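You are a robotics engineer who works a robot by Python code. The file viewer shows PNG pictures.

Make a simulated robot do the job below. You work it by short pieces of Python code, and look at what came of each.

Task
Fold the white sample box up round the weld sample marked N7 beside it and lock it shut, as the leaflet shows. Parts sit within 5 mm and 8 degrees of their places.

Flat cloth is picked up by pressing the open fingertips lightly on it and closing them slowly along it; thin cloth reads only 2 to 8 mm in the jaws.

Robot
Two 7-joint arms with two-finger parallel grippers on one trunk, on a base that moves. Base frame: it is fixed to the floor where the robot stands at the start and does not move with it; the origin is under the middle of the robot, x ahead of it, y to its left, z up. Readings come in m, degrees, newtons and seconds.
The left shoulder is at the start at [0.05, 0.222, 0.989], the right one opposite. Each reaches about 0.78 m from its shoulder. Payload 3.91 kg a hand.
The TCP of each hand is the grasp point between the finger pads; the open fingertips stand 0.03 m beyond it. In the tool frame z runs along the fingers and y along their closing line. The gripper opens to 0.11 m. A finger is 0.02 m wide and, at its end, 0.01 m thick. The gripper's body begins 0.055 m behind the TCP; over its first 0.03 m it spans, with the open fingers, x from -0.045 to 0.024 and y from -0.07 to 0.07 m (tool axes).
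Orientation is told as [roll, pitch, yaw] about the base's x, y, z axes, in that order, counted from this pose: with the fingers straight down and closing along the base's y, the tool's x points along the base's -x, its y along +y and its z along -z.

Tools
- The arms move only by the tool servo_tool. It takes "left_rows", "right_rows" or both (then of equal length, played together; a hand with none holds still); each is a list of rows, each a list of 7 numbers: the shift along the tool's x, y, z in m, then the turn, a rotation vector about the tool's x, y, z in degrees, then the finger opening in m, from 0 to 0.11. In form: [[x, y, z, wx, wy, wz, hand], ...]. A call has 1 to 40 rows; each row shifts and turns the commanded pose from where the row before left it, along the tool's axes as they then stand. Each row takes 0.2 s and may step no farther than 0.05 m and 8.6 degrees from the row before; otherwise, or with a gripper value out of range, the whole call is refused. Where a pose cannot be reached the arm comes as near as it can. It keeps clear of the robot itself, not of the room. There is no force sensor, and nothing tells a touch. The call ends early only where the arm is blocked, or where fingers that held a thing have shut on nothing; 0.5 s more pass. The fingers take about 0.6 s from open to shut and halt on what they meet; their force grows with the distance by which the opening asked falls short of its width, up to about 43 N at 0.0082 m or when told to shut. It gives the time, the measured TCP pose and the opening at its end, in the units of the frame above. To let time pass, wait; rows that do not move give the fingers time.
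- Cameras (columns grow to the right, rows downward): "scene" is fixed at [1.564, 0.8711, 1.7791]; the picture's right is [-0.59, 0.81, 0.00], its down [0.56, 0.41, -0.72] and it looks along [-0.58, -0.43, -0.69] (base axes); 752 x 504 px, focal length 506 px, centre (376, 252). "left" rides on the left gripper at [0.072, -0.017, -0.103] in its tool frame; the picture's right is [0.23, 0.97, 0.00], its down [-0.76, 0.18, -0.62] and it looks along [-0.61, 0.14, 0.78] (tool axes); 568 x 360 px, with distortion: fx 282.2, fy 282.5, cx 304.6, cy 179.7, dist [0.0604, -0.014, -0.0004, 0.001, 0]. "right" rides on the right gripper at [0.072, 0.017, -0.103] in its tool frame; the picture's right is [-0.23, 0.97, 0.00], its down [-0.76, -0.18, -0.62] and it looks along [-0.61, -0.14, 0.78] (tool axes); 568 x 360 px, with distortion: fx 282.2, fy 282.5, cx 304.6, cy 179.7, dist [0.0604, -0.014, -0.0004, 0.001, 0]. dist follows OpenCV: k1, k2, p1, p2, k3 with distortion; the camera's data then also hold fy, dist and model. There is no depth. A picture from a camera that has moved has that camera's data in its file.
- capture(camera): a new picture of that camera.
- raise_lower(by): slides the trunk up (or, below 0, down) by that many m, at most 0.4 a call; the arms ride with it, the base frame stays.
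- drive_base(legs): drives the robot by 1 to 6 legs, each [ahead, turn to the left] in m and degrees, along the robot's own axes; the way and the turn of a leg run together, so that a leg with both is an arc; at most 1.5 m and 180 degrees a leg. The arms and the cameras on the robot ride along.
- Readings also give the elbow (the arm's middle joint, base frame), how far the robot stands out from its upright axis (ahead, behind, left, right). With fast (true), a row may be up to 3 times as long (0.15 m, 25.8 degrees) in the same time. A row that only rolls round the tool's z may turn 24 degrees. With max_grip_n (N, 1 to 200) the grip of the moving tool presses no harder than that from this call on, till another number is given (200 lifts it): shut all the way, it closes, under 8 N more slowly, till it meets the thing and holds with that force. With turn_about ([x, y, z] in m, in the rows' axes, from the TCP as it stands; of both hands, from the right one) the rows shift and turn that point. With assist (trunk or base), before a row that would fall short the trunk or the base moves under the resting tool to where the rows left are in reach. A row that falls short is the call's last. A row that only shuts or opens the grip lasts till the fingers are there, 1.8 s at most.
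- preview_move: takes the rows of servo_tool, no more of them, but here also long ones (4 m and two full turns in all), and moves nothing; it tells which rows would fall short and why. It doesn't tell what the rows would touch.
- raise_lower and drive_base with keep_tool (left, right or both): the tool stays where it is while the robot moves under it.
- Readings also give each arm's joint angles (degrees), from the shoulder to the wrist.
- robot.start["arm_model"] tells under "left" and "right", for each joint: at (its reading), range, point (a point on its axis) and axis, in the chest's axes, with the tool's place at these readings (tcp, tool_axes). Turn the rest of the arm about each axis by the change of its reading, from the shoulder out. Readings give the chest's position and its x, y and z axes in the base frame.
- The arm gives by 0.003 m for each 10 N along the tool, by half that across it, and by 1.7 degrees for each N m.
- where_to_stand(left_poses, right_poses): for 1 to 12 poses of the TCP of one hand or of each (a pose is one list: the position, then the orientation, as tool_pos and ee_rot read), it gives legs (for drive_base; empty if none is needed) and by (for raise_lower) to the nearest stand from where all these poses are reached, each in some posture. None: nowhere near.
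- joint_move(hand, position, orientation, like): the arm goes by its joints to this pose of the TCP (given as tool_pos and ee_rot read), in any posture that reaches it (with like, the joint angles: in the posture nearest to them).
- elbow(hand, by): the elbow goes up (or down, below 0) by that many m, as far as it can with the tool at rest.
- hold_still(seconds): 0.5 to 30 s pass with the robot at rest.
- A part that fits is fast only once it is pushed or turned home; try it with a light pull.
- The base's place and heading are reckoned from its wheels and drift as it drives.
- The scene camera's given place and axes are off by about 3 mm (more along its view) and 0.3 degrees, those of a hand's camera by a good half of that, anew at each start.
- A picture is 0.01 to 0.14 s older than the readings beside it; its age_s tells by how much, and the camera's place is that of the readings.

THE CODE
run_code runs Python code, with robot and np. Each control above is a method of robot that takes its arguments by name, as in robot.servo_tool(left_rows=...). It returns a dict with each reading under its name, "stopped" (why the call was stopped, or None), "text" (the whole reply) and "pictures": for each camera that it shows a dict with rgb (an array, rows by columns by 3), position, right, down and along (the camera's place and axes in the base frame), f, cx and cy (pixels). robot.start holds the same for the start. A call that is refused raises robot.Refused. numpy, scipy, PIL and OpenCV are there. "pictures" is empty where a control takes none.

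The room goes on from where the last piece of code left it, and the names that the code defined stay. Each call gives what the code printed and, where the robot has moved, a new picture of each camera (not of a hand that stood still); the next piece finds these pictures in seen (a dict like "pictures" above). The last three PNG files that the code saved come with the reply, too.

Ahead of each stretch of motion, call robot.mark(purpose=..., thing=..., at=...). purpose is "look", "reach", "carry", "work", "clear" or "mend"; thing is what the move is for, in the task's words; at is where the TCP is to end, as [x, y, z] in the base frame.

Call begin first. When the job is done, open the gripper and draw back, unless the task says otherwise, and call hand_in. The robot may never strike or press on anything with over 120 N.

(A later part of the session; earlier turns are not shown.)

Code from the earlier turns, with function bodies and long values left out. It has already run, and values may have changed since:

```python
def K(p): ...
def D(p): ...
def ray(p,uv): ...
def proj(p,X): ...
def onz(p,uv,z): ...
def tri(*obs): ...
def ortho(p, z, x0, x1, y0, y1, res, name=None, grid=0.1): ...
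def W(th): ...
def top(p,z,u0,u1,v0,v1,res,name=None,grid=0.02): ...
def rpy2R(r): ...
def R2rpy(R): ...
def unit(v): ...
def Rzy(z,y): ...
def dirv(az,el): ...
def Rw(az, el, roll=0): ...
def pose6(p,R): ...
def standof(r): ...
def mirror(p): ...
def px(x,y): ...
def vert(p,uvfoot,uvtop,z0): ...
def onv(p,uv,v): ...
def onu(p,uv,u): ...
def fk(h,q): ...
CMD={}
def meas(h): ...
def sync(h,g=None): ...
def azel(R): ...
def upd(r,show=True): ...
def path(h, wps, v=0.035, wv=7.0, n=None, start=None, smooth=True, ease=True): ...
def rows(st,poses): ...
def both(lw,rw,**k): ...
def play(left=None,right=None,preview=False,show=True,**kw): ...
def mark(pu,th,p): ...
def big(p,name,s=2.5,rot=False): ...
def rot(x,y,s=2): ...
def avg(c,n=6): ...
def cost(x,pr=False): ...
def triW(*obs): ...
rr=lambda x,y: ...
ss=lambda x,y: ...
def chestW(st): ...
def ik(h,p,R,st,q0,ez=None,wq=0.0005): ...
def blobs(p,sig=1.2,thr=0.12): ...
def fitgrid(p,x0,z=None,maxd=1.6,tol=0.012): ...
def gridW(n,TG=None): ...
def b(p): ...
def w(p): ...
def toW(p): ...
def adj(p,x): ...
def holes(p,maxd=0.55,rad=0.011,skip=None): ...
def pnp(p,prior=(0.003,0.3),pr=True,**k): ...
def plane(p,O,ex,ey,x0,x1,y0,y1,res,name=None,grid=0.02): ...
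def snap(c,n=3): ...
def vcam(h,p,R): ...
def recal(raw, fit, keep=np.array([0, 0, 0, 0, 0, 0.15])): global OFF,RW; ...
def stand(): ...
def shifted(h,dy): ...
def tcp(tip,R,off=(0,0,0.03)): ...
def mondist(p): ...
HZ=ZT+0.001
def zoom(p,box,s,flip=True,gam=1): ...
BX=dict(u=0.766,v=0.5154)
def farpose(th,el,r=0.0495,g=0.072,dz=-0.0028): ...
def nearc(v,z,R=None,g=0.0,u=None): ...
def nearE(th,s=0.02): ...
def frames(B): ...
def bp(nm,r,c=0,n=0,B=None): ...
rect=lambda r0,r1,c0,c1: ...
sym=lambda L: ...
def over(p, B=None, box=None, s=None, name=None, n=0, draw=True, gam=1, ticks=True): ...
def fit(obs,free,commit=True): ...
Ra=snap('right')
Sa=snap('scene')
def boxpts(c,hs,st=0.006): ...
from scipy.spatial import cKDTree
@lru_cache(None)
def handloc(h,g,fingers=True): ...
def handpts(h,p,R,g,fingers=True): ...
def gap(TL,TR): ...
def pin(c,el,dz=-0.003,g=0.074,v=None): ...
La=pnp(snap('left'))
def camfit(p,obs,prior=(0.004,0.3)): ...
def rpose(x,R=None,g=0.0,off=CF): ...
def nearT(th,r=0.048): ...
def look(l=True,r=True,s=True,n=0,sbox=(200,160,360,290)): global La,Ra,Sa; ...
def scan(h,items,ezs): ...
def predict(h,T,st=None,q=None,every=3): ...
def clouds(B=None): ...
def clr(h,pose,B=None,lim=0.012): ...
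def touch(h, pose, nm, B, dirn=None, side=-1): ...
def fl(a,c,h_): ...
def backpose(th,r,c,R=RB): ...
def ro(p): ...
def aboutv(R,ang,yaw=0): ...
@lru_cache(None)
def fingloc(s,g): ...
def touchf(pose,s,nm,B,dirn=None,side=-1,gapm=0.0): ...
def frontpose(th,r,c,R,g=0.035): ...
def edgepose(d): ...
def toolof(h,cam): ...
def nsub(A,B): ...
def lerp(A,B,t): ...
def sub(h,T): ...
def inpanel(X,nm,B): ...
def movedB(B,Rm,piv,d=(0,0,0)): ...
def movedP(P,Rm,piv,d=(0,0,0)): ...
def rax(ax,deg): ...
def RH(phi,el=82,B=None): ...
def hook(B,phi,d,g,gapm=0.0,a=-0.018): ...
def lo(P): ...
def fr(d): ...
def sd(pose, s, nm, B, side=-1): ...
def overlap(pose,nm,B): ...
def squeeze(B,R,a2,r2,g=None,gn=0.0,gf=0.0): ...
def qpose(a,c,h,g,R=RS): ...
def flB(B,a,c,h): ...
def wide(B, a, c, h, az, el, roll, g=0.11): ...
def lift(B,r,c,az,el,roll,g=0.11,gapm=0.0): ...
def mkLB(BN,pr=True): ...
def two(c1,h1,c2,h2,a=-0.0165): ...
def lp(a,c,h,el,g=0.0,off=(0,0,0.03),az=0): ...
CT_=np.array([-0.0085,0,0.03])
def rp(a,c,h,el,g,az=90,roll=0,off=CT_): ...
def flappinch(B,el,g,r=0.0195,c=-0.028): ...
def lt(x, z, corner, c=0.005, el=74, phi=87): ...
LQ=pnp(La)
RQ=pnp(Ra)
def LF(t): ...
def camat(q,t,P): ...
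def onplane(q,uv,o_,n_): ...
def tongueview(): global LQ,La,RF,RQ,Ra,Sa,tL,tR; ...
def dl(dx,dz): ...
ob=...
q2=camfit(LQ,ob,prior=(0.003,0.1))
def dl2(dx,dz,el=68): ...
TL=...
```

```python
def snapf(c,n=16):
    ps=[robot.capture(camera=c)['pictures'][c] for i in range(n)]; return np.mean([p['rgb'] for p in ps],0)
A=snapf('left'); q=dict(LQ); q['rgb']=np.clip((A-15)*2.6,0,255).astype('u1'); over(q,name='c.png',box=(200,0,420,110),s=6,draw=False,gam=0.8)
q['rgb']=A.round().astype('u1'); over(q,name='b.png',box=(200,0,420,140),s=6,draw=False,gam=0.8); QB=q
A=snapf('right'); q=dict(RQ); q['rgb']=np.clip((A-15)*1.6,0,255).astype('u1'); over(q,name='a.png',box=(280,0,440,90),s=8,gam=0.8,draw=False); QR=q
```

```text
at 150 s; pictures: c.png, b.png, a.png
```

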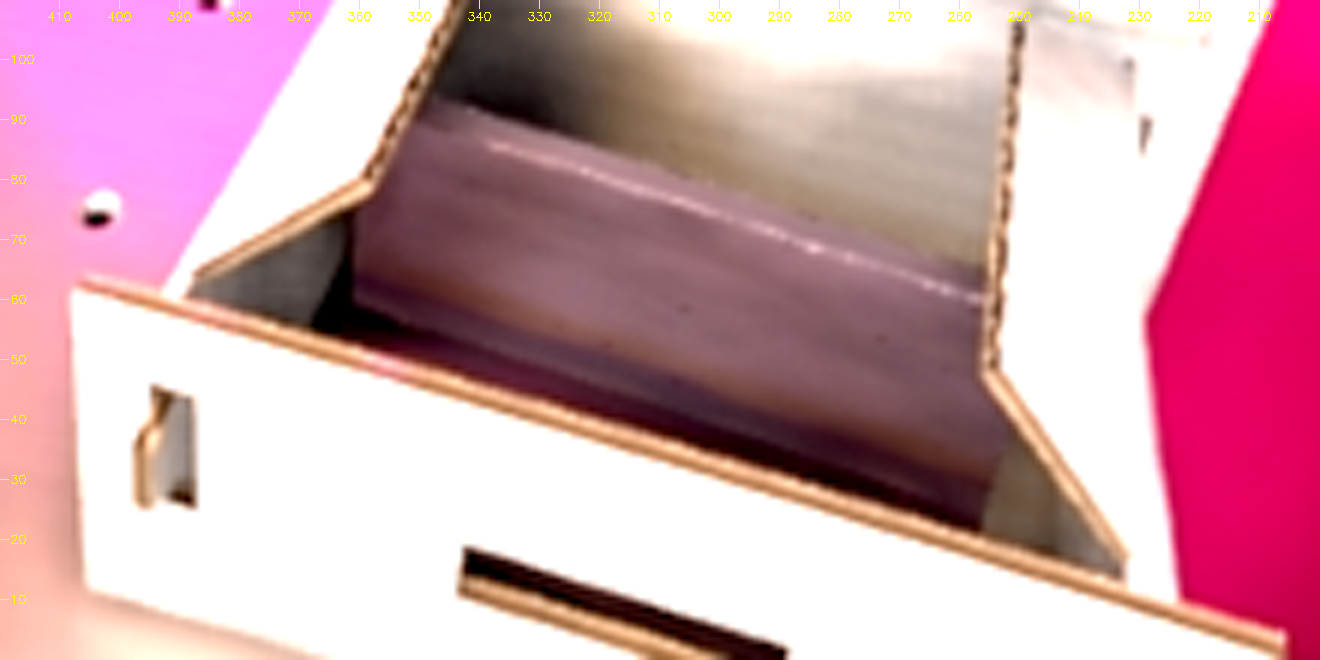

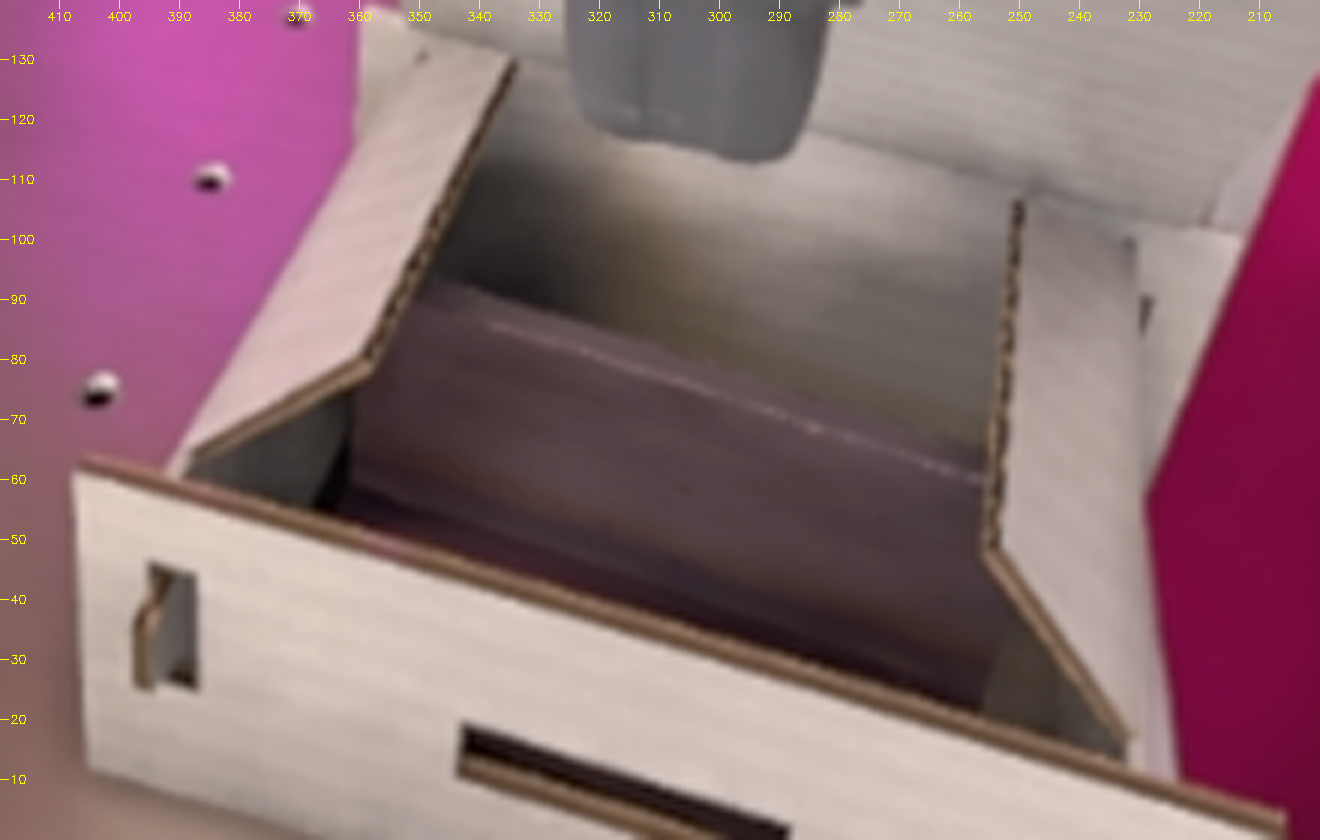

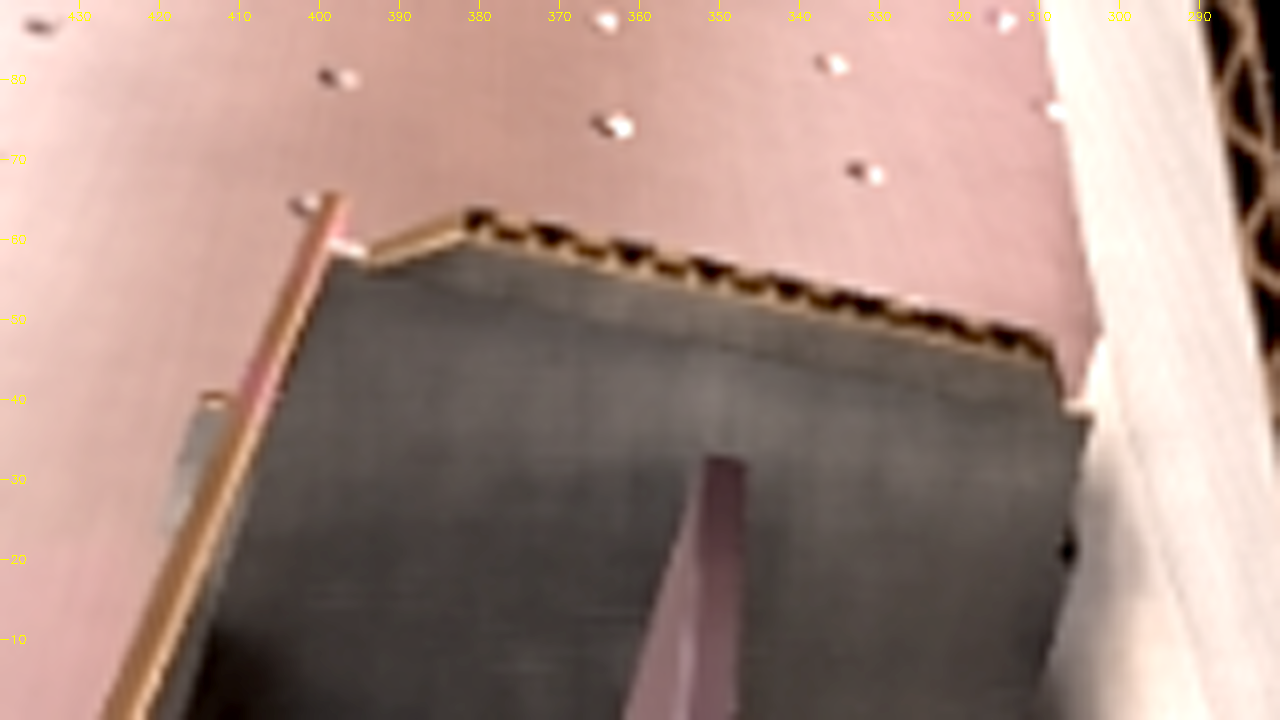

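```python
BX.update(u=0.7948,v=0.4763,yaw=-5.7,back=87,lid=29.5,tong=88)
ob=[(('front',0.06,0.0714,-0.001),(73,471)),(('front',0,0.0714,-0.001),(89,765)),(('front',0.0355,0.021,-0.001),(462,722)),(('front',0.0235,0.021,-0.001),(456,776)),(('front',0.0355,-0.021,-0.001),(791,826)),(('front',0.06,-0.0714,0),(1286,822)),(('front',0.048,0.0617,-0.001),(149,561)),(('front',0.0245,0.0557,-0.001),(200,691)),(('fd',0,-0.038,0),(193,462)),(('nd',0,-0.038,0),(1126,738)),(('near',0.0595,0.0413,0),(1128,238))]
q2=camfit(QB,ob,prior=(0.003,0.1)); inv=lambda x,y:(420-(x+.5)/6,110-(y+.5)/6)
o_,U,V,Z=frames(BX)['floor']
for nm,xy,h in (('web top',(490,146),0.0505),('web top',(975,298),0.0505),('web top back',(470,103),0.051)): print(nm,inpanel(onz(q2,inv(*xy),HZ+h),'floor',BX))
for nm,xy,a_ in (('far end',(353,230),0.0),('far end',(353,270),0.0),('near end',(1006,440),-0.003),('near end',(995,475),-0.003)): print(nm,inpanel(onplane(q2,inv(*xy),fl(a_,0,0),U),'floor',BX))
print('near floor edge',inpanel(onz(q2,inv(1055,530),HZ+0.001),'floor',BX),'far floor edge',inpanel(onz(q2,inv(315,320),HZ+0.001),'floor',BX))
q3=camfit(QR,[(('far',0.0595,-0.0413,0.001),(329,252)),(('far',0.0595,0.0413,0.001),(1092,416)),(('front',0.06,0.0714,0),(333,193)),(('fd',0.0245,-0.0295,0),(467,220)),(('fd',0.0245,0.0295,0),(1051,350))],prior=(0.002,0.1))
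print(inpanel(onz(q3,QR['inv'](727,457),HZ+0.051),'floor',BX),inpanel(onz(q3,QR['inv'](713,715),HZ+0.051),'floor',BX))
```

```text
cam mm [-1.7 -0.6  2.1] [ 0.22 -0.09 -0.3 ] [-0.  -0.6  0.  -0.1  0.6  1.3  0.7  0.9  0.3  1.6  2.  -0.4 -0.2  0.2  0.6  0.4 -0.2 -0.7 -3.  -1.5 -0.9 -1.1]
web top [ 1.3 33.2 50.5]
web top [ -1.5 -37.6  50.5]
web top back [ 7.4 38.4 51. ]
far end [ 0.  52.6 26.7]
far end [ 0.  52.2 17.8]
near end [ -3.  -47.3  26. ]
near end [ -3.  -47.5  18. ]
near floor edge [  3.2 -59.9   1. ] far floor edge [ 1.8 58.7  1. ]
cam mm [-1.2 -3.9  1.7] [ 0.05  0.03 -0.04] [ 0.4 -0.  -0.3 -0.  -0.8  1.   0.7 -0.4 -0.2 -0.3]
[ 3.2 51.  51. ] [ 2.3 12.1 51. ]
at 150 s; pictures: none, as the robot has not moved
```

```python
ROFF=np.array([0.001,-0.0005,0.0])
def onlid(B,r,c,el,roll,g,az=88,gapm=0.0):
    R=Rw(az+B['yaw'],el,roll); P=[bp('lid',r,c,-0.001,B)-R@np.array([0.007,g/2+0.004,0.03]),R,g]; nn=frames(B)['lid'][3]
    for it in range(7): P[0]=P[0]+nn*(min(sd(P,1,'flap',B),sd(P,1,'lid',B))-gapm)*0.8
    return P
LD=[]
for th,el,roll,g,gp in ((29.5,44,-6,0.03,0.006),(38,45,0,0.04,0),(50,46,5,0.054,0),(62,47,10,0.068,0),(72,48,14,0.072,0),(81,48,17,0.072,0),(88,48,18,0.072,0),(93,48,18,0.072,0)):
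    B=dict(BX,lid=th); P=onlid(B,0.072,-0.042,el,roll,g,gapm=gp); at=sd.at; LD.append((P,B))
    X=fingloc(-1,round(g,4))@P[1].T+P[0]; t=cKDTree(X)
    print(th,np.round(P[0],4),at,clr('right',P,dict(B,nd=90,fd=90)),'-y',{k:round(t.query(c)[0].min()*1e3,1) for k,c in clouds(B).items() if k in('back','lid','near')},round(X[:,2].min()-HZ,4))
P1=[CMD['right'][0],CMD['right'][1],0.016]
Bf=dict(BX,back=90,lid=26.5)
S1=[LD[0][0][0]-V*0.028+[0,0,0.012],LD[0][0][1],0.03]
T1=path('right',[ro(flappinch(Bf,42,0.016,0.019,-0.052)),ro(lerp(flappinch(Bf,42,0.02,0.018,-0.066),S1,0.5)),ro(S1),ro(LD[0][0])],start=P1,v=0.022,wv=8.2)
for p in T1: print(np.round(p[0],3),np.round(azel(p[1])),round(p[2],3),clr('right',p))
PW=lo(lp(-0.098,0.006,0.108,58,off=CT_)); TL=path('left',[PW],n=6)
TR=T1+[ro(p) for p,B in LD[1:]]; predict('right',TR); print(gap(TL,TR),[clr('left',PW,B,lim=0.03) for p,B in LD])
```

```text
29.5 [0.8319 0.4143 1.0407] [ 0.0726 -0.044 ] {'lid': 5.0, 'flap': 9.0} -y {'back': np.float64(72.4), 'lid': np.float64(44.0), 'near': np.float64(77.4)} 0.1332
38 [0.8224 0.4142 1.0323] [ 0.074  -0.0436] {'lid': 2.0, 'flap': 7.0} -y {'back': np.float64(61.8), 'lid': np.float64(41.9), 'near': np.float64(66.2)} 0.1233
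50 [0.8168 0.4129 1.0213] [ 0.0756 -0.0432] {'lid': 1.0, 'flap': 10.0} -y {'back': np.float64(49.3), 'lid': np.float64(41.5), 'near': np.float64(53.4)} 0.1099
62 [0.8129 0.4106 1.0067] [ 0.077  -0.0428] {'lid': 1.0, 'flap': 10.0} -y {'back': np.float64(33.1), 'lid': np.float64(32.5), 'near': np.float64(37.3)} 0.0922
72 [0.8078 0.4091 0.9929] [ 0.0778 -0.0425] {'lid': 1.0, 'flap': 10.0} -y {'back': np.float64(16.9), 'lid': np.float64(16.9), 'near': np.float64(21.5)} 0.076
81 [0.8034 0.4079 0.9797] [ 0.0783 -0.0422] {'back': 2.0, 'lid': 1.0, 'flap': 10.0, 'near': 9.0, 'nd': 11.0} -y {'back': np.float64(2.0), 'lid': np.float64(2.0), 'near': np.float64(8.8)} 0.0614
88 [0.8016 0.4076 0.971 ] [ 0.0689 -0.0448] {'back': 1.0, 'lid': 1.0, 'flap': 10.0, 'near': 6.0, 'nd': 10.0} -y {'back': np.float64(0.6), 'lid': np.float64(1.5), 'near': np.float64(6.2)} 0.0522
93 [0.8011 0.4076 0.965 ] [ 0.0691 -0.0448] {'front': 11.0, 'back': 1.0, 'lid': 1.0, 'flap': 10.0, 'near': 6.0, 'nd': 4.0} -y {'back': np.float64(0.4), 'lid': np.float64(2.0), 'near': np.float64(5.6)} 0.0462
[0.775 0.41  1.051] [ 62.  37. -34.] 0.016 {'lid': 8.0, 'flap': 4.0}
[0.776 0.395 1.052] [ 64.  38. -32.] 0.018 {'lid': 9.0}
[0.795 0.386 1.052] [ 70.  41. -23.] 0.023 {'lid': 8.0}
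[0.815 0.386 1.052] [ 76.  43. -14.] 0.027 {'lid': 7.0}
[0.829 0.387 1.053] [82. 44. -6.] 0.03 {}
[0.831 0.404 1.046] [82. 44. -6.] 0.03 {'lid': 9.0}
[0.831 0.415 1.041] [82. 44. -6.] 0.03 {'lid': 4.0, 'flap': 8.0}
r 0 [0.775 0.41  1.051] [ 113.   -7. -112.   99. -131.   51. -117.] 0.0 elb [0.83 0.05 1.29] clear 0.208
r 3 [0.815 0.386 1.052] [ 111.    5. -111.   99. -116.   37. -129.] 0.0 elb [ 0.86 -0.01  1.28] clear 0.157
r 6 [0.831 0.415 1.041] [ 106.    2. -110.   88. -103.   32. -143.] 0.0 elb [0.87 0.01 1.26] clear 0.15
r 9 [0.812 0.411 1.007] [ 102.    0. -110.   89. -108.   35. -123.] 0.0 elb [0.87 0.02 1.24] clear 0.143
r 12 [0.801 0.408 0.971] [  97.   -0. -111.   89. -116.   37. -111.] 0.0 elb [0.87 0.02 1.21] clear 0.133
r 13 [0.8   0.408 0.965] [  97.   -1. -111.   89. -117.   36. -110.] 0.0 elb [0.87 0.02 1.21] clear 0.132
[ 33  51  71  95 123 121 116 106  93  82  75  71  70  71] [{}, {}, {}, {}, {'tong': 29.0}, {}, {}, {}]
at 150 s; pictures: none, as the robot has not moved
```

```python
LD=[]
for th,el,roll,g,gp in ((29.5,44,-6,0.03,0.006),(38,45,0,0.042,0),(49,46,5,0.058,0),(60,47,10,0.074,0),(70,48,14,0.081,0),(79,48,16,0.081,-0.001),(87,48,17,0.081,-0.002),(93,48,17,0.081,-0.003),(93,48,17,0.081,-0.005)):
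    B=dict(BX,lid=th); P=onlid(B,0.072,-0.042,el,roll,g,gapm=gp); LD.append((P,B))
    if th>75: print(th,round(sd(P,-1,'back',B)*1e3,1),sd.at)
TR=sub('right',[P1]+T1+[ro(p) for p,B in LD[1:]]); TL=path('left',[PW],n=7)
mark('work','lid of the sample box',TR[-1][0])
play(left=TL,right=TR,show=True); BX.update(lid=93,nd=90,fd=90); look(sbox=(220,160,360,280)); over(La,name='c.png',box=(120,0,520,260),s=3)
```

```text
79 1000.0 None
87 7.3 [ 0.0589 -0.0704]
93 7.2 [ 0.0507 -0.0704]
93 7.3 [ 0.0487 -0.0704]
t 153.2 stopped: None chest z 1.1782
left W [0.678  0.4942 1.0081] [-5.6 58.   0. ] g 0.0 err mm [ 1.4 -0.1  0.2] deg [0.  0.  0.1] q [ 90.  94. -92. 132.  84. -57.   8.] elb [0.29 0.55 1.18]
right W [0.8041 0.4077 0.9636] [82.2 47.6 17.7] g 0.081 err mm [-0.3  0.6  4. ] deg [ 0.5  0.4 -0.6] q [  98.   -1. -113.   89. -117.   34. -109.] elb [0.87 0.03 1.21]
at 153 s; pictures: scene, right, left, a.png, b.png, c.png
```

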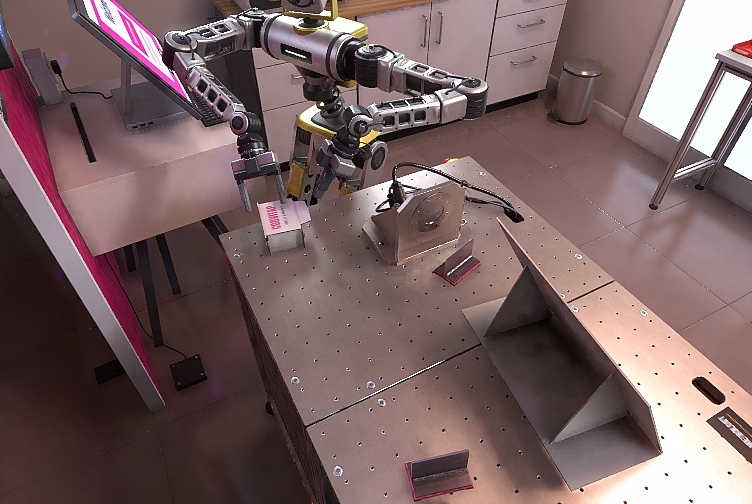

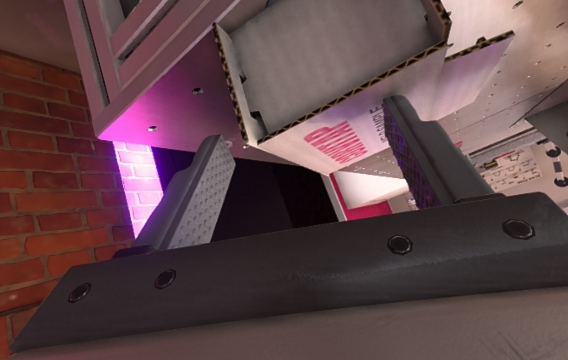

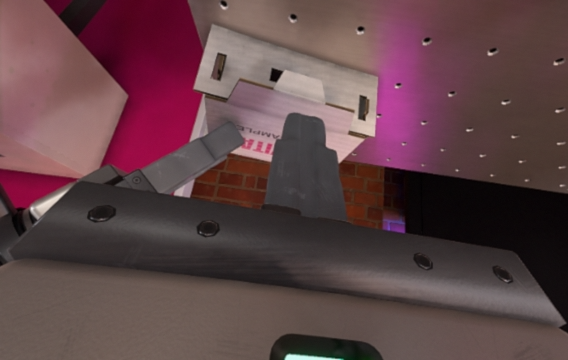

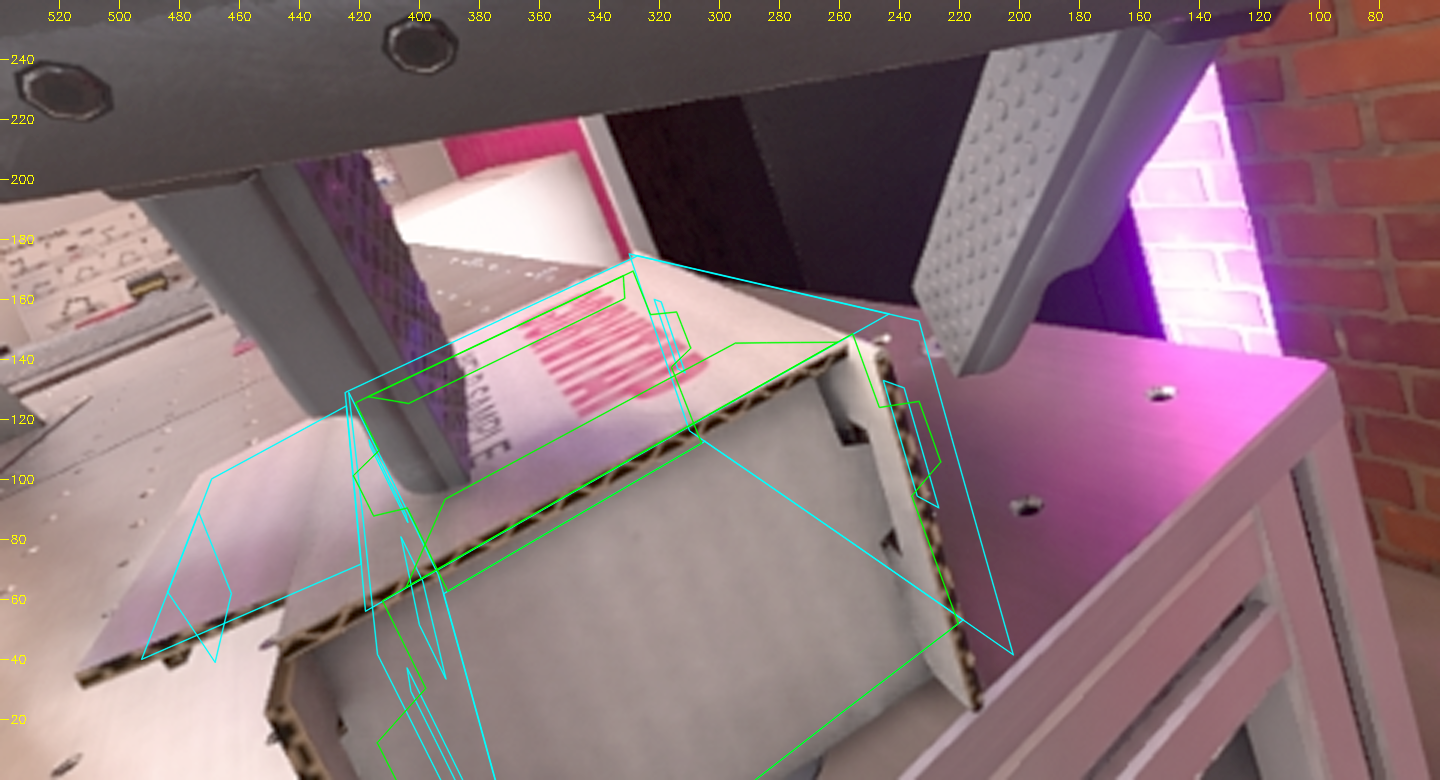

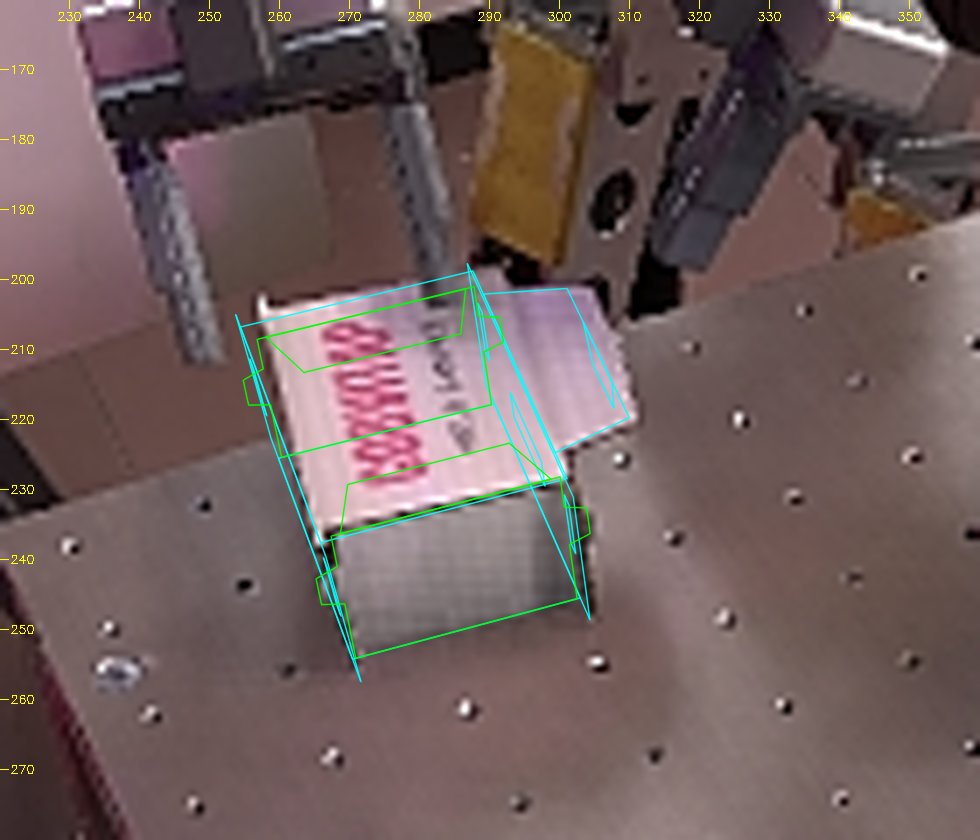

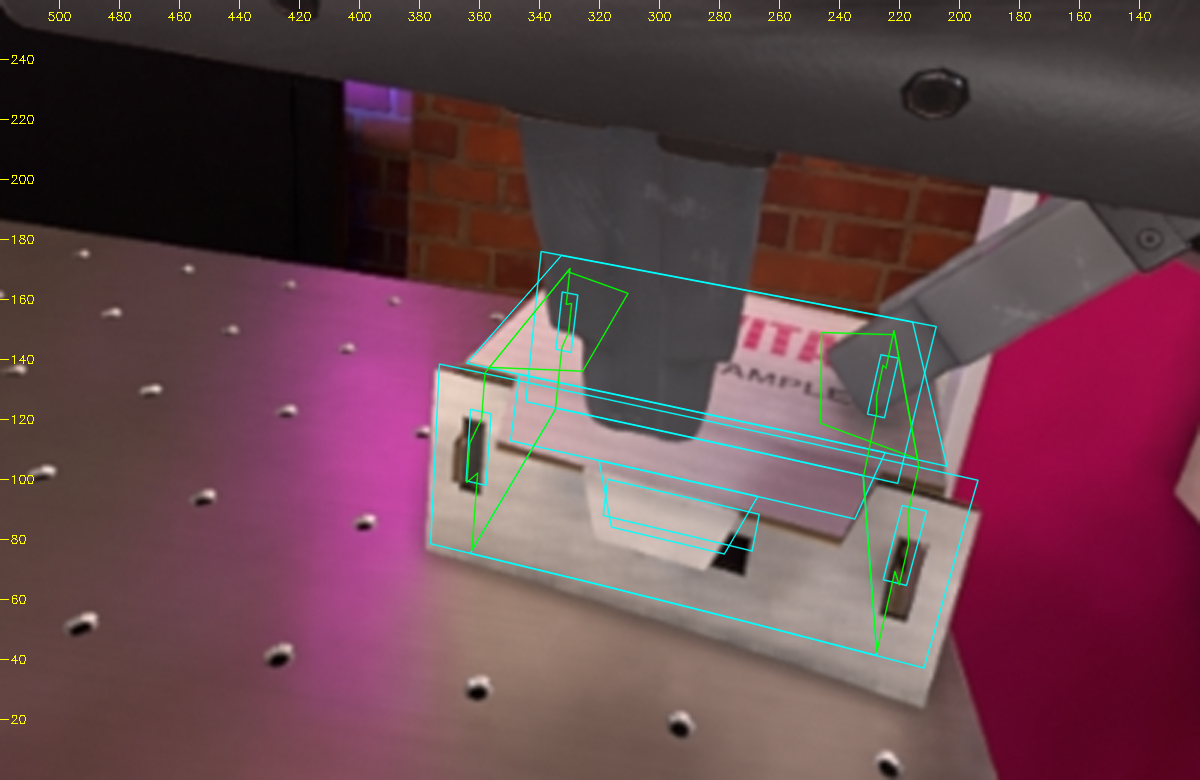

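```python
LQ=pnp(La); LQ['inv']=La['inv']; RQ=pnp(Ra); RQ['inv']=Ra['inv']
obs=[(LQ,('front',0.06,0.0714,-0.001),(435,369)),(LQ,('front',0,0.0714,-0.001),(426,548)),(LQ,('front',0,-0.0714,-0.001),(924,706)),(LQ,('front',0.06,-0.0714,-0.001),(980,514)),(LQ,('front',0.0235,-0.021,-0.001),(746,576)),(LQ,('lid',0.0885,0.0635,-0.001),(463,361)),(LQ,('lid',0.0885,-0.0635,-0.001),(945,488)),(LQ,('flap',0.03,0.04,-0.001),(497,441)),(LQ,('flap',0.03,-0.04,-0.001),(840,538)),(LQ,('tong',0.0168,0.0135,-0.001),(595,539)),(LQ,('tong',0.0168,-0.0135,-0.001),(707,570)),
(RQ,('back',0,-0.0714,0),(977,708)),(RQ,('back',0.0622,-0.0714,0),(880,346)),(RQ,('lid',0.0885,-0.0635,0),(275,645)),(RQ,('flap',0.03,-0.04,0),(78,681)),(RQ,('front',0.06,-0.0714,0),(276,711)),(RQ,('back',0.0622,0.0714,0),(634,250))]
BX.update(yaw=-9,u=0.789)
fit(obs,['u','v','yaw','front','back','lid','flap','tong'])
for h,q in (('left',LQ),('right',RQ)):
    q2=camfit(q,[(a_,b_) for p_,a_,b_ in obs if p_ is q],prior=(0.002,0.1)); t=toolof(h,q2); print(h,'true-cmd',np.round((t[0]-CMD[h][0])*1e3,1))
P=[t[0],t[1],0.081]; print(sd(P,1,'lid',BX),sd.at,sd(P,-1,'back',BX),sd.at)
over(RQ,name='a.png',gam=0.7); over(LQ,name='c.png',box=(180,0,400,200),s=5,n=-0.001)
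```

```text
pnp n 6 mm [-0.3  1.3  0.7] deg [-0.14  0.09  0.13] rms 0.2
too few holes
{'u': 0.788, 'v': 0.4761, 'yaw': -9.7705, 'front': 89.5537, 'back': 86.297, 'lid': 93.2647, 'flap': 1.823, 'tong': 89.6073} res [ 0.6  0.4  0.3  0.3  0.   0.  -0.5  0.5  0.3  1.  -0.3  0.7 -1.5  1.   0.4 -0.  -0.6  0.   0.3  0.5 -0.1 -0.4 -0.1 -0.1  0.2 -3.6 -1.5 -0.4 -0.2 -0.   1.1
  1.7  1.2 -2. ]
cam mm [-1.1 -0.1  0.8] [ 0.   -0.06  0.03] [ 0.2 -0.1 -0.1 -0.   0.5 -0.   0.1  0.1  0.5  0.7 -0.6  0.1 -0.9  0.6  0.2 -0.5 -0.2 -0.3  0.2  0.2  0.1 -0.6]
left true-cmd [-3.7 -0.1  2.8]
cam mm [ 0.3  0.8 -0.4] [-0.06  0.27  0.06] [-1.2  0.9 -0.5 -2.2 -1.1 -0.2  0.4 -0.1  1.6  1.7  1.1 -0.9]
right true-cmd [0.7 0.6 3.9]
-0.0006839525174014852 [ 0.0604 -0.0434] 0.016876481689690234 [ 0.0603 -0.071 ]
at 153 s; pictures: a.png, c.png
```

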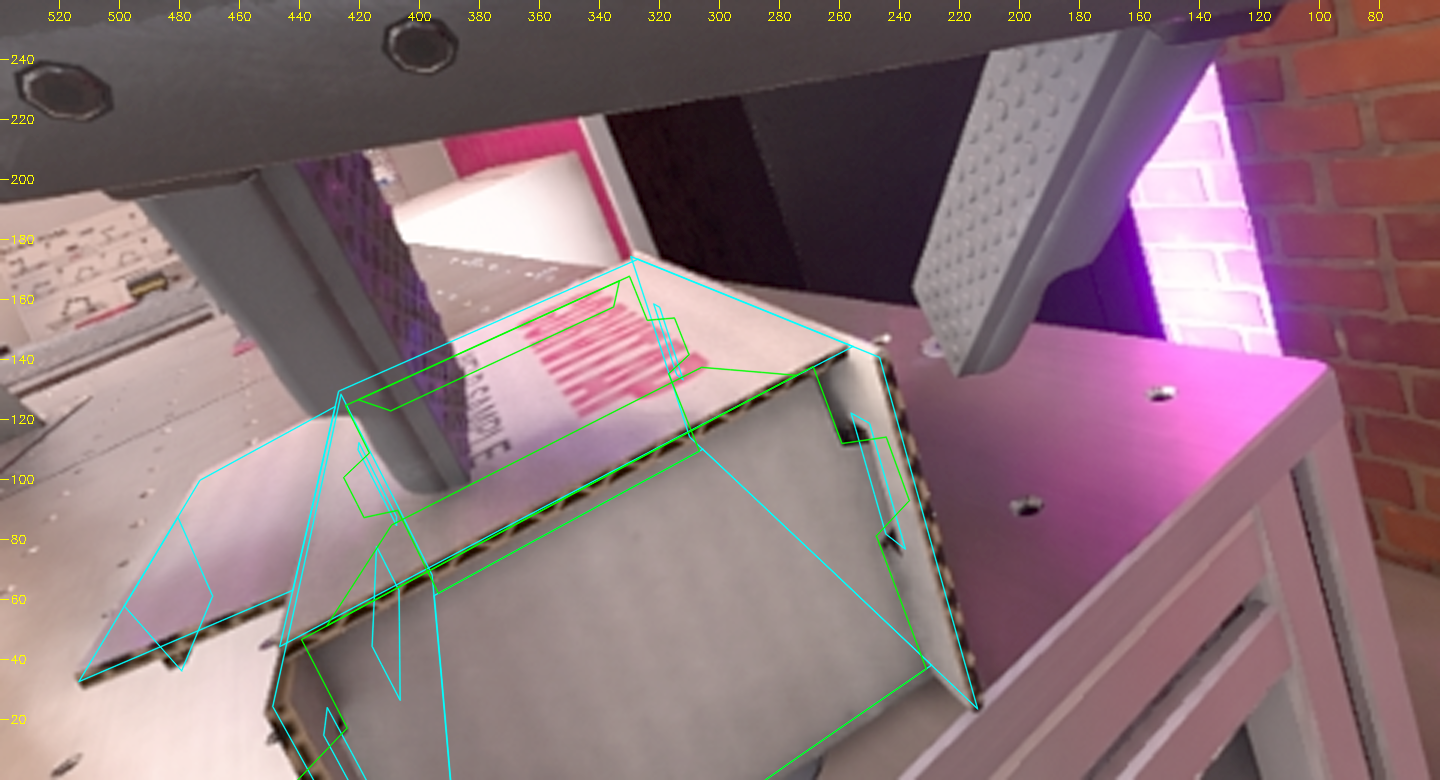

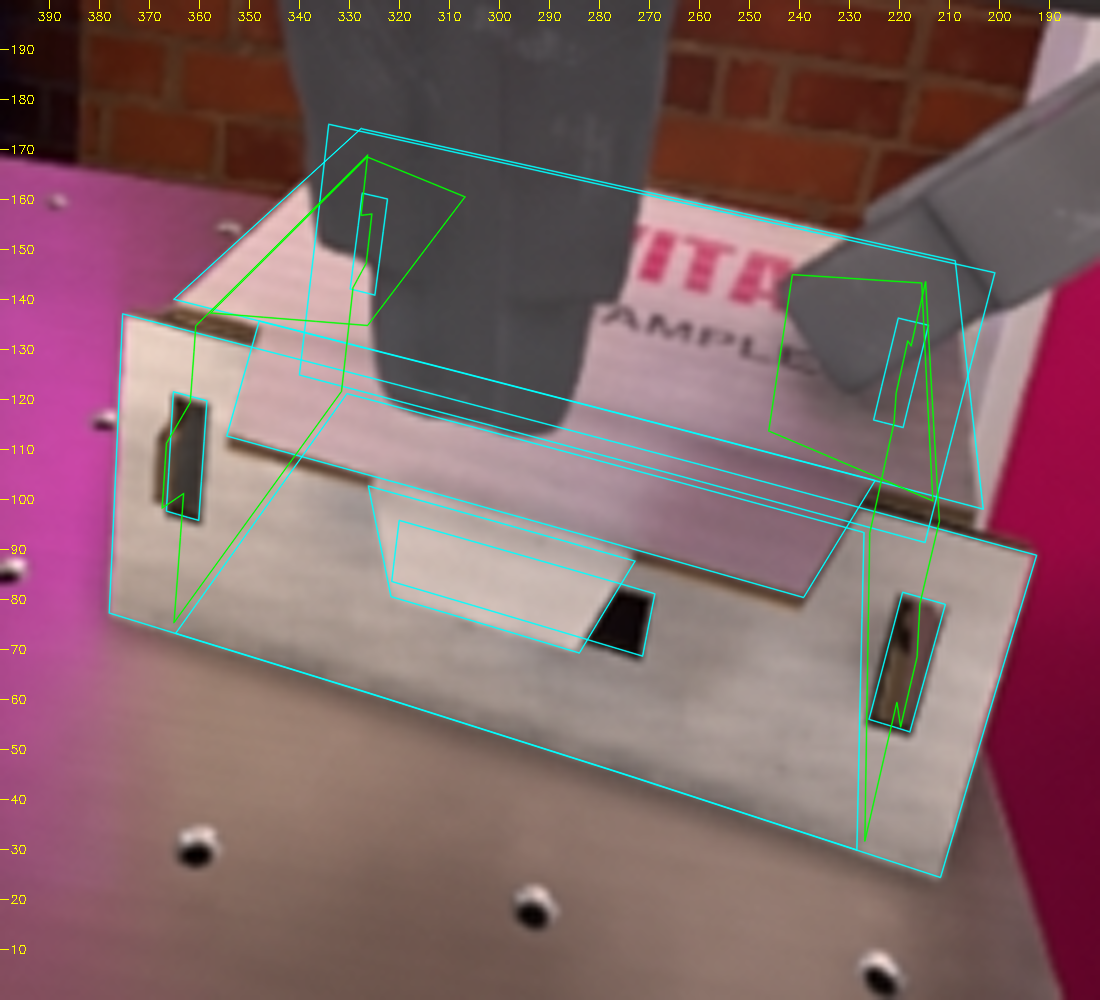

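```python
o_,U,V,Z=frames(BX)['floor']; PT=[t[0],t[1],0.081]; offR=t[0]-CMD['right'][0]
X=fingloc(1,0.081)@PT[1].T+PT[0]; i=np.argmin(X[:,2]); K=X[i]; kl=fingloc(1,0.081)[i]-[0,0.0405,0]; print(inpanel(K,'floor',BX),kl)
def hold(az,roll,g,el=48): R=Rw(az+BX['yaw'],el,roll); return [K-R@(kl+[0,g/2,0]),R,g]
for az,roll in ((92,17),(92,24),(96,22),(100,22),(86,22)):
    for g in np.arange(0.075,0.04,-0.0005):
        P=hold(az,roll,g)
        if sd(P,-1,'back',BX)<0: break
    print(az,roll,round(g,4),sd.at,inpanel(np.array([[0.0085,-g/2,0.03],[-0.0085,-g/2,0.03]])@P[1].T+P[0],'back',BX).tolist(),round(sd(P,1,'lid',BX)*1e3,1))
predict('right',[hold(96,22,0.06),hold(100,22,0.06)],every=1)
```

```text
[-13.9 -43.4  62.8] [0.0095 0.     0.03  ]
92 17 0.063 [ 0.0611 -0.0643] [[51.4, -54.2, -1.2], [62.5, -42.0, -5.1]] -0.7
92 24 0.0655 [ 0.0556 -0.0704] [[45.8, -60.4, -1.5], [56.6, -48.6, -7.3]] -0.7
96 22 0.0635 [ 0.0471 -0.0548] [[47.7, -54.1, -1.2], [58.6, -41.8, -5.6]] -0.7
100 22 0.0625 [ 0.0473 -0.0504] [[48.0, -49.7, -0.8], [58.8, -37.1, -4.4]] -0.7
86 22 0.067 [ 0.0507 -0.0703] [[46.9, -65.6, -1.7], [57.9, -54.4, -8.1]] -0.7
r 0 [0.797 0.412 0.965] [  97.   -1. -112.   87. -112.   33. -113.] 0.0 elb [0.87 0.03 1.21] clear 0.134
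r 1 [0.798 0.414 0.965] [  97.   -1. -112.   85. -105.   31. -123.] 0.0 elb [0.87 0.02 1.21] clear 0.132
at 153 s; pictures: none, as the robot has not moved
```

```python
LOFF=np.array([-0.003,0.0,0.0025])
def onflap(B,r,c=-0.02,el=56,gapm=0.0):
    R=Rw(B['yaw'],el); P=[bp('flap',r,c,-0.001,B)-R@np.array([-0.0095,0,0.03]),R,0.0]; nn=frames(B)['flap'][3]
    for it in range(7): P[0]=P[0]+nn*(min(sd(P,1,'flap',B),sd(P,-1,'flap',B))-gapm)*0.8
    return P
FA=[]
for th,r_,el,gp in ((2,0.021,57,0.006),(14,0.022,56,0),(30,0.023,55,0),(44,0.024,54,0),(56,0.024,53,0),(66,0.024,53,0),(78,0.024,53,0),(90,0.024,53,0)):
    B=dict(BX,flap=th); P=onflap(B,r_,el=el,gapm=gp); FA.append((P,B)); print(th,np.round(P[0],4),sd.at,clr('left',P,B))
PH=hold(92,17.3,0.063); print(gap([p for p,B in FA],[PH])); predict('left',[p for p,B in FA],every=2)
```

```text
2 [0.6983 0.4713 0.9746] [ 0.0282 -0.03  ] {'flap': 5.0, 'tong': 5.0}
14 [0.697  0.4715 0.962 ] [ 0.0299 -0.03  ] {'flap': 2.0, 'tong': 2.0}
30 [0.6981 0.4713 0.9529] [ 0.0293 -0.03  ] {'flap': 1.0, 'tong': 1.0}
44 [0.7005 0.4709 0.9466] [ 0.024 -0.02 ] {'flap': 1.0, 'tong': 2.0}
56 [0.7038 0.4703 0.9428] [ 0.024 -0.03 ] {'flap': 1.0, 'tong': 3.0}
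66 [0.7073 0.4697 0.9406] [ 0.024 -0.03 ] {'front': 10.0, 'flap': 1.0, 'tong': 4.0}
78 [0.7119 0.4689 0.9388] [ 0.024 -0.028] {'front': 5.0, 'flap': 1.0, 'tong': 5.0}
90 [0.7168 0.4681 0.938 ] [ 0.024 -0.028] {'front': 0.0, 'flap': 1.0, 'tong': 5.0}
[40 42 42 42 40 39 36 33]
l 0 [0.698 0.471 0.975] [ 86.  88. -96. 131.  77. -50.  11.] 0.0 elb [0.32 0.56 1.17] clear 0.116
l 2 [0.698 0.471 0.953] [ 83.  88. -99. 131.  72. -44.  12.] 0.0 elb [0.32 0.56 1.17] clear 0.101
l 4 [0.704 0.47  0.943] [  82.   88. -101.  130.   69.  -39.   14.] 0.0 elb [0.32 0.56 1.17] clear 0.092
l 6 [0.712 0.469 0.939] [  81.   86. -101.  129.   68.  -39.   15.] 0.0 elb [0.33 0.56 1.17] clear 0.09
l 7 [0.717 0.468 0.938] [  81.   84. -101.  128.   67.  -39.   16.] 0.0 elb [0.34 0.56 1.17] clear 0.09
at 153 s; pictures: none, as the robot has not moved
```

```python
C1=list(CMD['right']); yv=C1[1][:,1]
def rh(g,da=0.0,dz=0.0): return [C1[0]+yv*(0.081-g)/2+U*da+[0,0,dz],C1[1],g]
TR=[rh(0.076,0,-0.001),rh(0.071,0,-0.002),rh(0.067,0,-0.002),rh(0.063,-0.001,-0.002),rh(0.063,-0.0025,-0.002)]
TL=path('left',[lo(FA[0][0])],n=4,ease=False); TL=[lerp(CMD['left'],TL[0],0.4)]+TL+[lo(p) for p,B in FA[1:5]]
mark('work','flap of the lid',TL[-1][0])
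play(left=TL,right=TR,show=True); BX.update(flap=56); look(sbox=(220,160,360,280)); over(La,name='c.png',box=(120,20,520,260),s=3)
```

```text
t 155.5 stopped: None chest z 1.1771
left W [0.7068 0.4691 0.9422] [-10.1  53.    0.1] g 0.0 err mm [-0.  -1.2  1.9] deg [ 0.1 -0.  -0.5] q [ 80.  87. -99. 129.  69. -39.  14.] elb [0.32 0.56 1.17]
right W [0.7956 0.4089 0.9655] [81.8 47.2 17.3] g 0.0644 err mm [ 1.9 -1.7  6.2] deg [ 0.8  0.1 -0.7] q [  98.   -2. -112.   89. -119.   36. -107.] elb [0.87 0.03 1.21]
Traceback (most recent call last):
  File "code158", line 7, in <module>
    play(left=TL,right=TR,show=True); BX.update(flap=56); look(sbox=(220,160,360,280)); over(La,name='c.png',box=(120,20,520,260),s=3)
                                                          ~~~~^^^^^^^^^^^^^^^^^^^^^^^^
  File "code54", line 9, in look
    if r: Ra=adj(snap('right'),RDX); over(Ra,name='a.png',gam=0.7,n=n)
                                     ~~~~^^^^^^^^^^^^^^^^^^^^^^^^^^^^^
  File "code46", line 32, in over
    X=np.array([bp(k,r,c,n,B) for r,c in pl+[pl[0]]]); X=np.vstack([np.linspace(a,c,4) for a,c in zip(X,X[1:])]); uv=proj(p,X)
                                                                                                                     ~~~~^^^^^
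  File "code4", line 16, in proj
    k=K(p); uv=np.c_[k[0,0]*xd+k[0,2],k[1,1]*yd+k[1,2]]
TypeError: 'numpy.ndarray' object is not callable
at 155 s; pictures: scene, right, left
```

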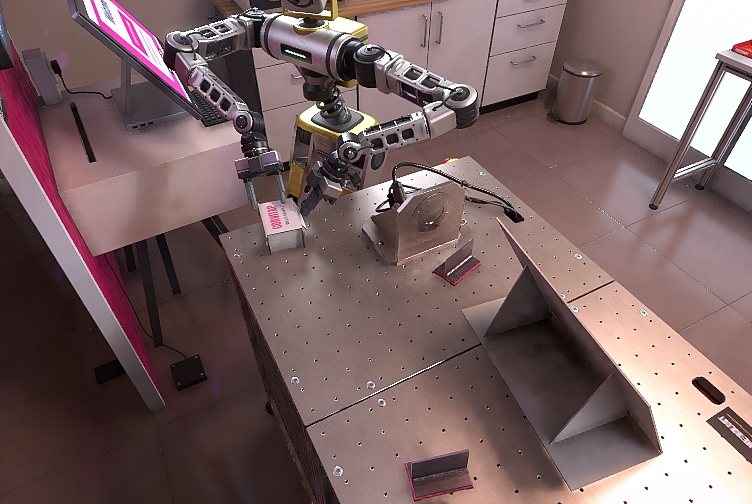

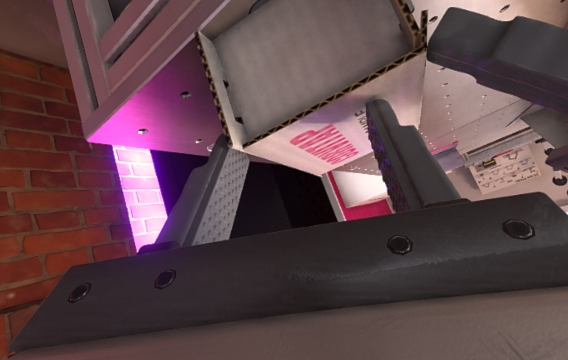

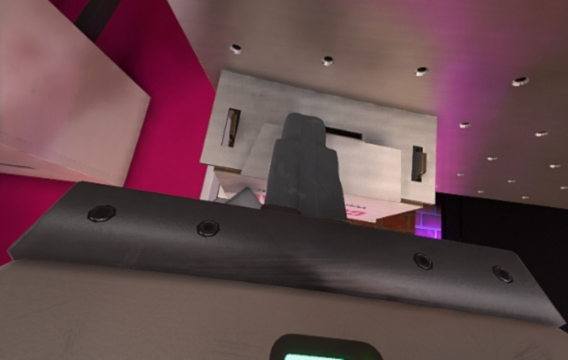

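```python
import linecache
KP=K
src=[l for f in ('code1','code2','code3','code4') for l in linecache.getlines(f)]
i=[j for j,l in enumerate(src) if l.startswith('def K(')][-1]; blk=src[i]
for l in src[i+1:]:
    if l.startswith(' '): blk+=l
    else: break
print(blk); exec(blk)
look(sbox=(220,160,360,280)); LQ=pnp(La); over(LQ,name='c.png',box=(180,50,460,240),s=5,n=-0.001,gam=0.7); over(Ra,name='a.png',box=(180,0,520,200),s=4,gam=0.6)
```

```text
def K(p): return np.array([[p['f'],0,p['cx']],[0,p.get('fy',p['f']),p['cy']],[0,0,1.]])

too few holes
at 155 s; pictures: b.png, c.png, a.png
```

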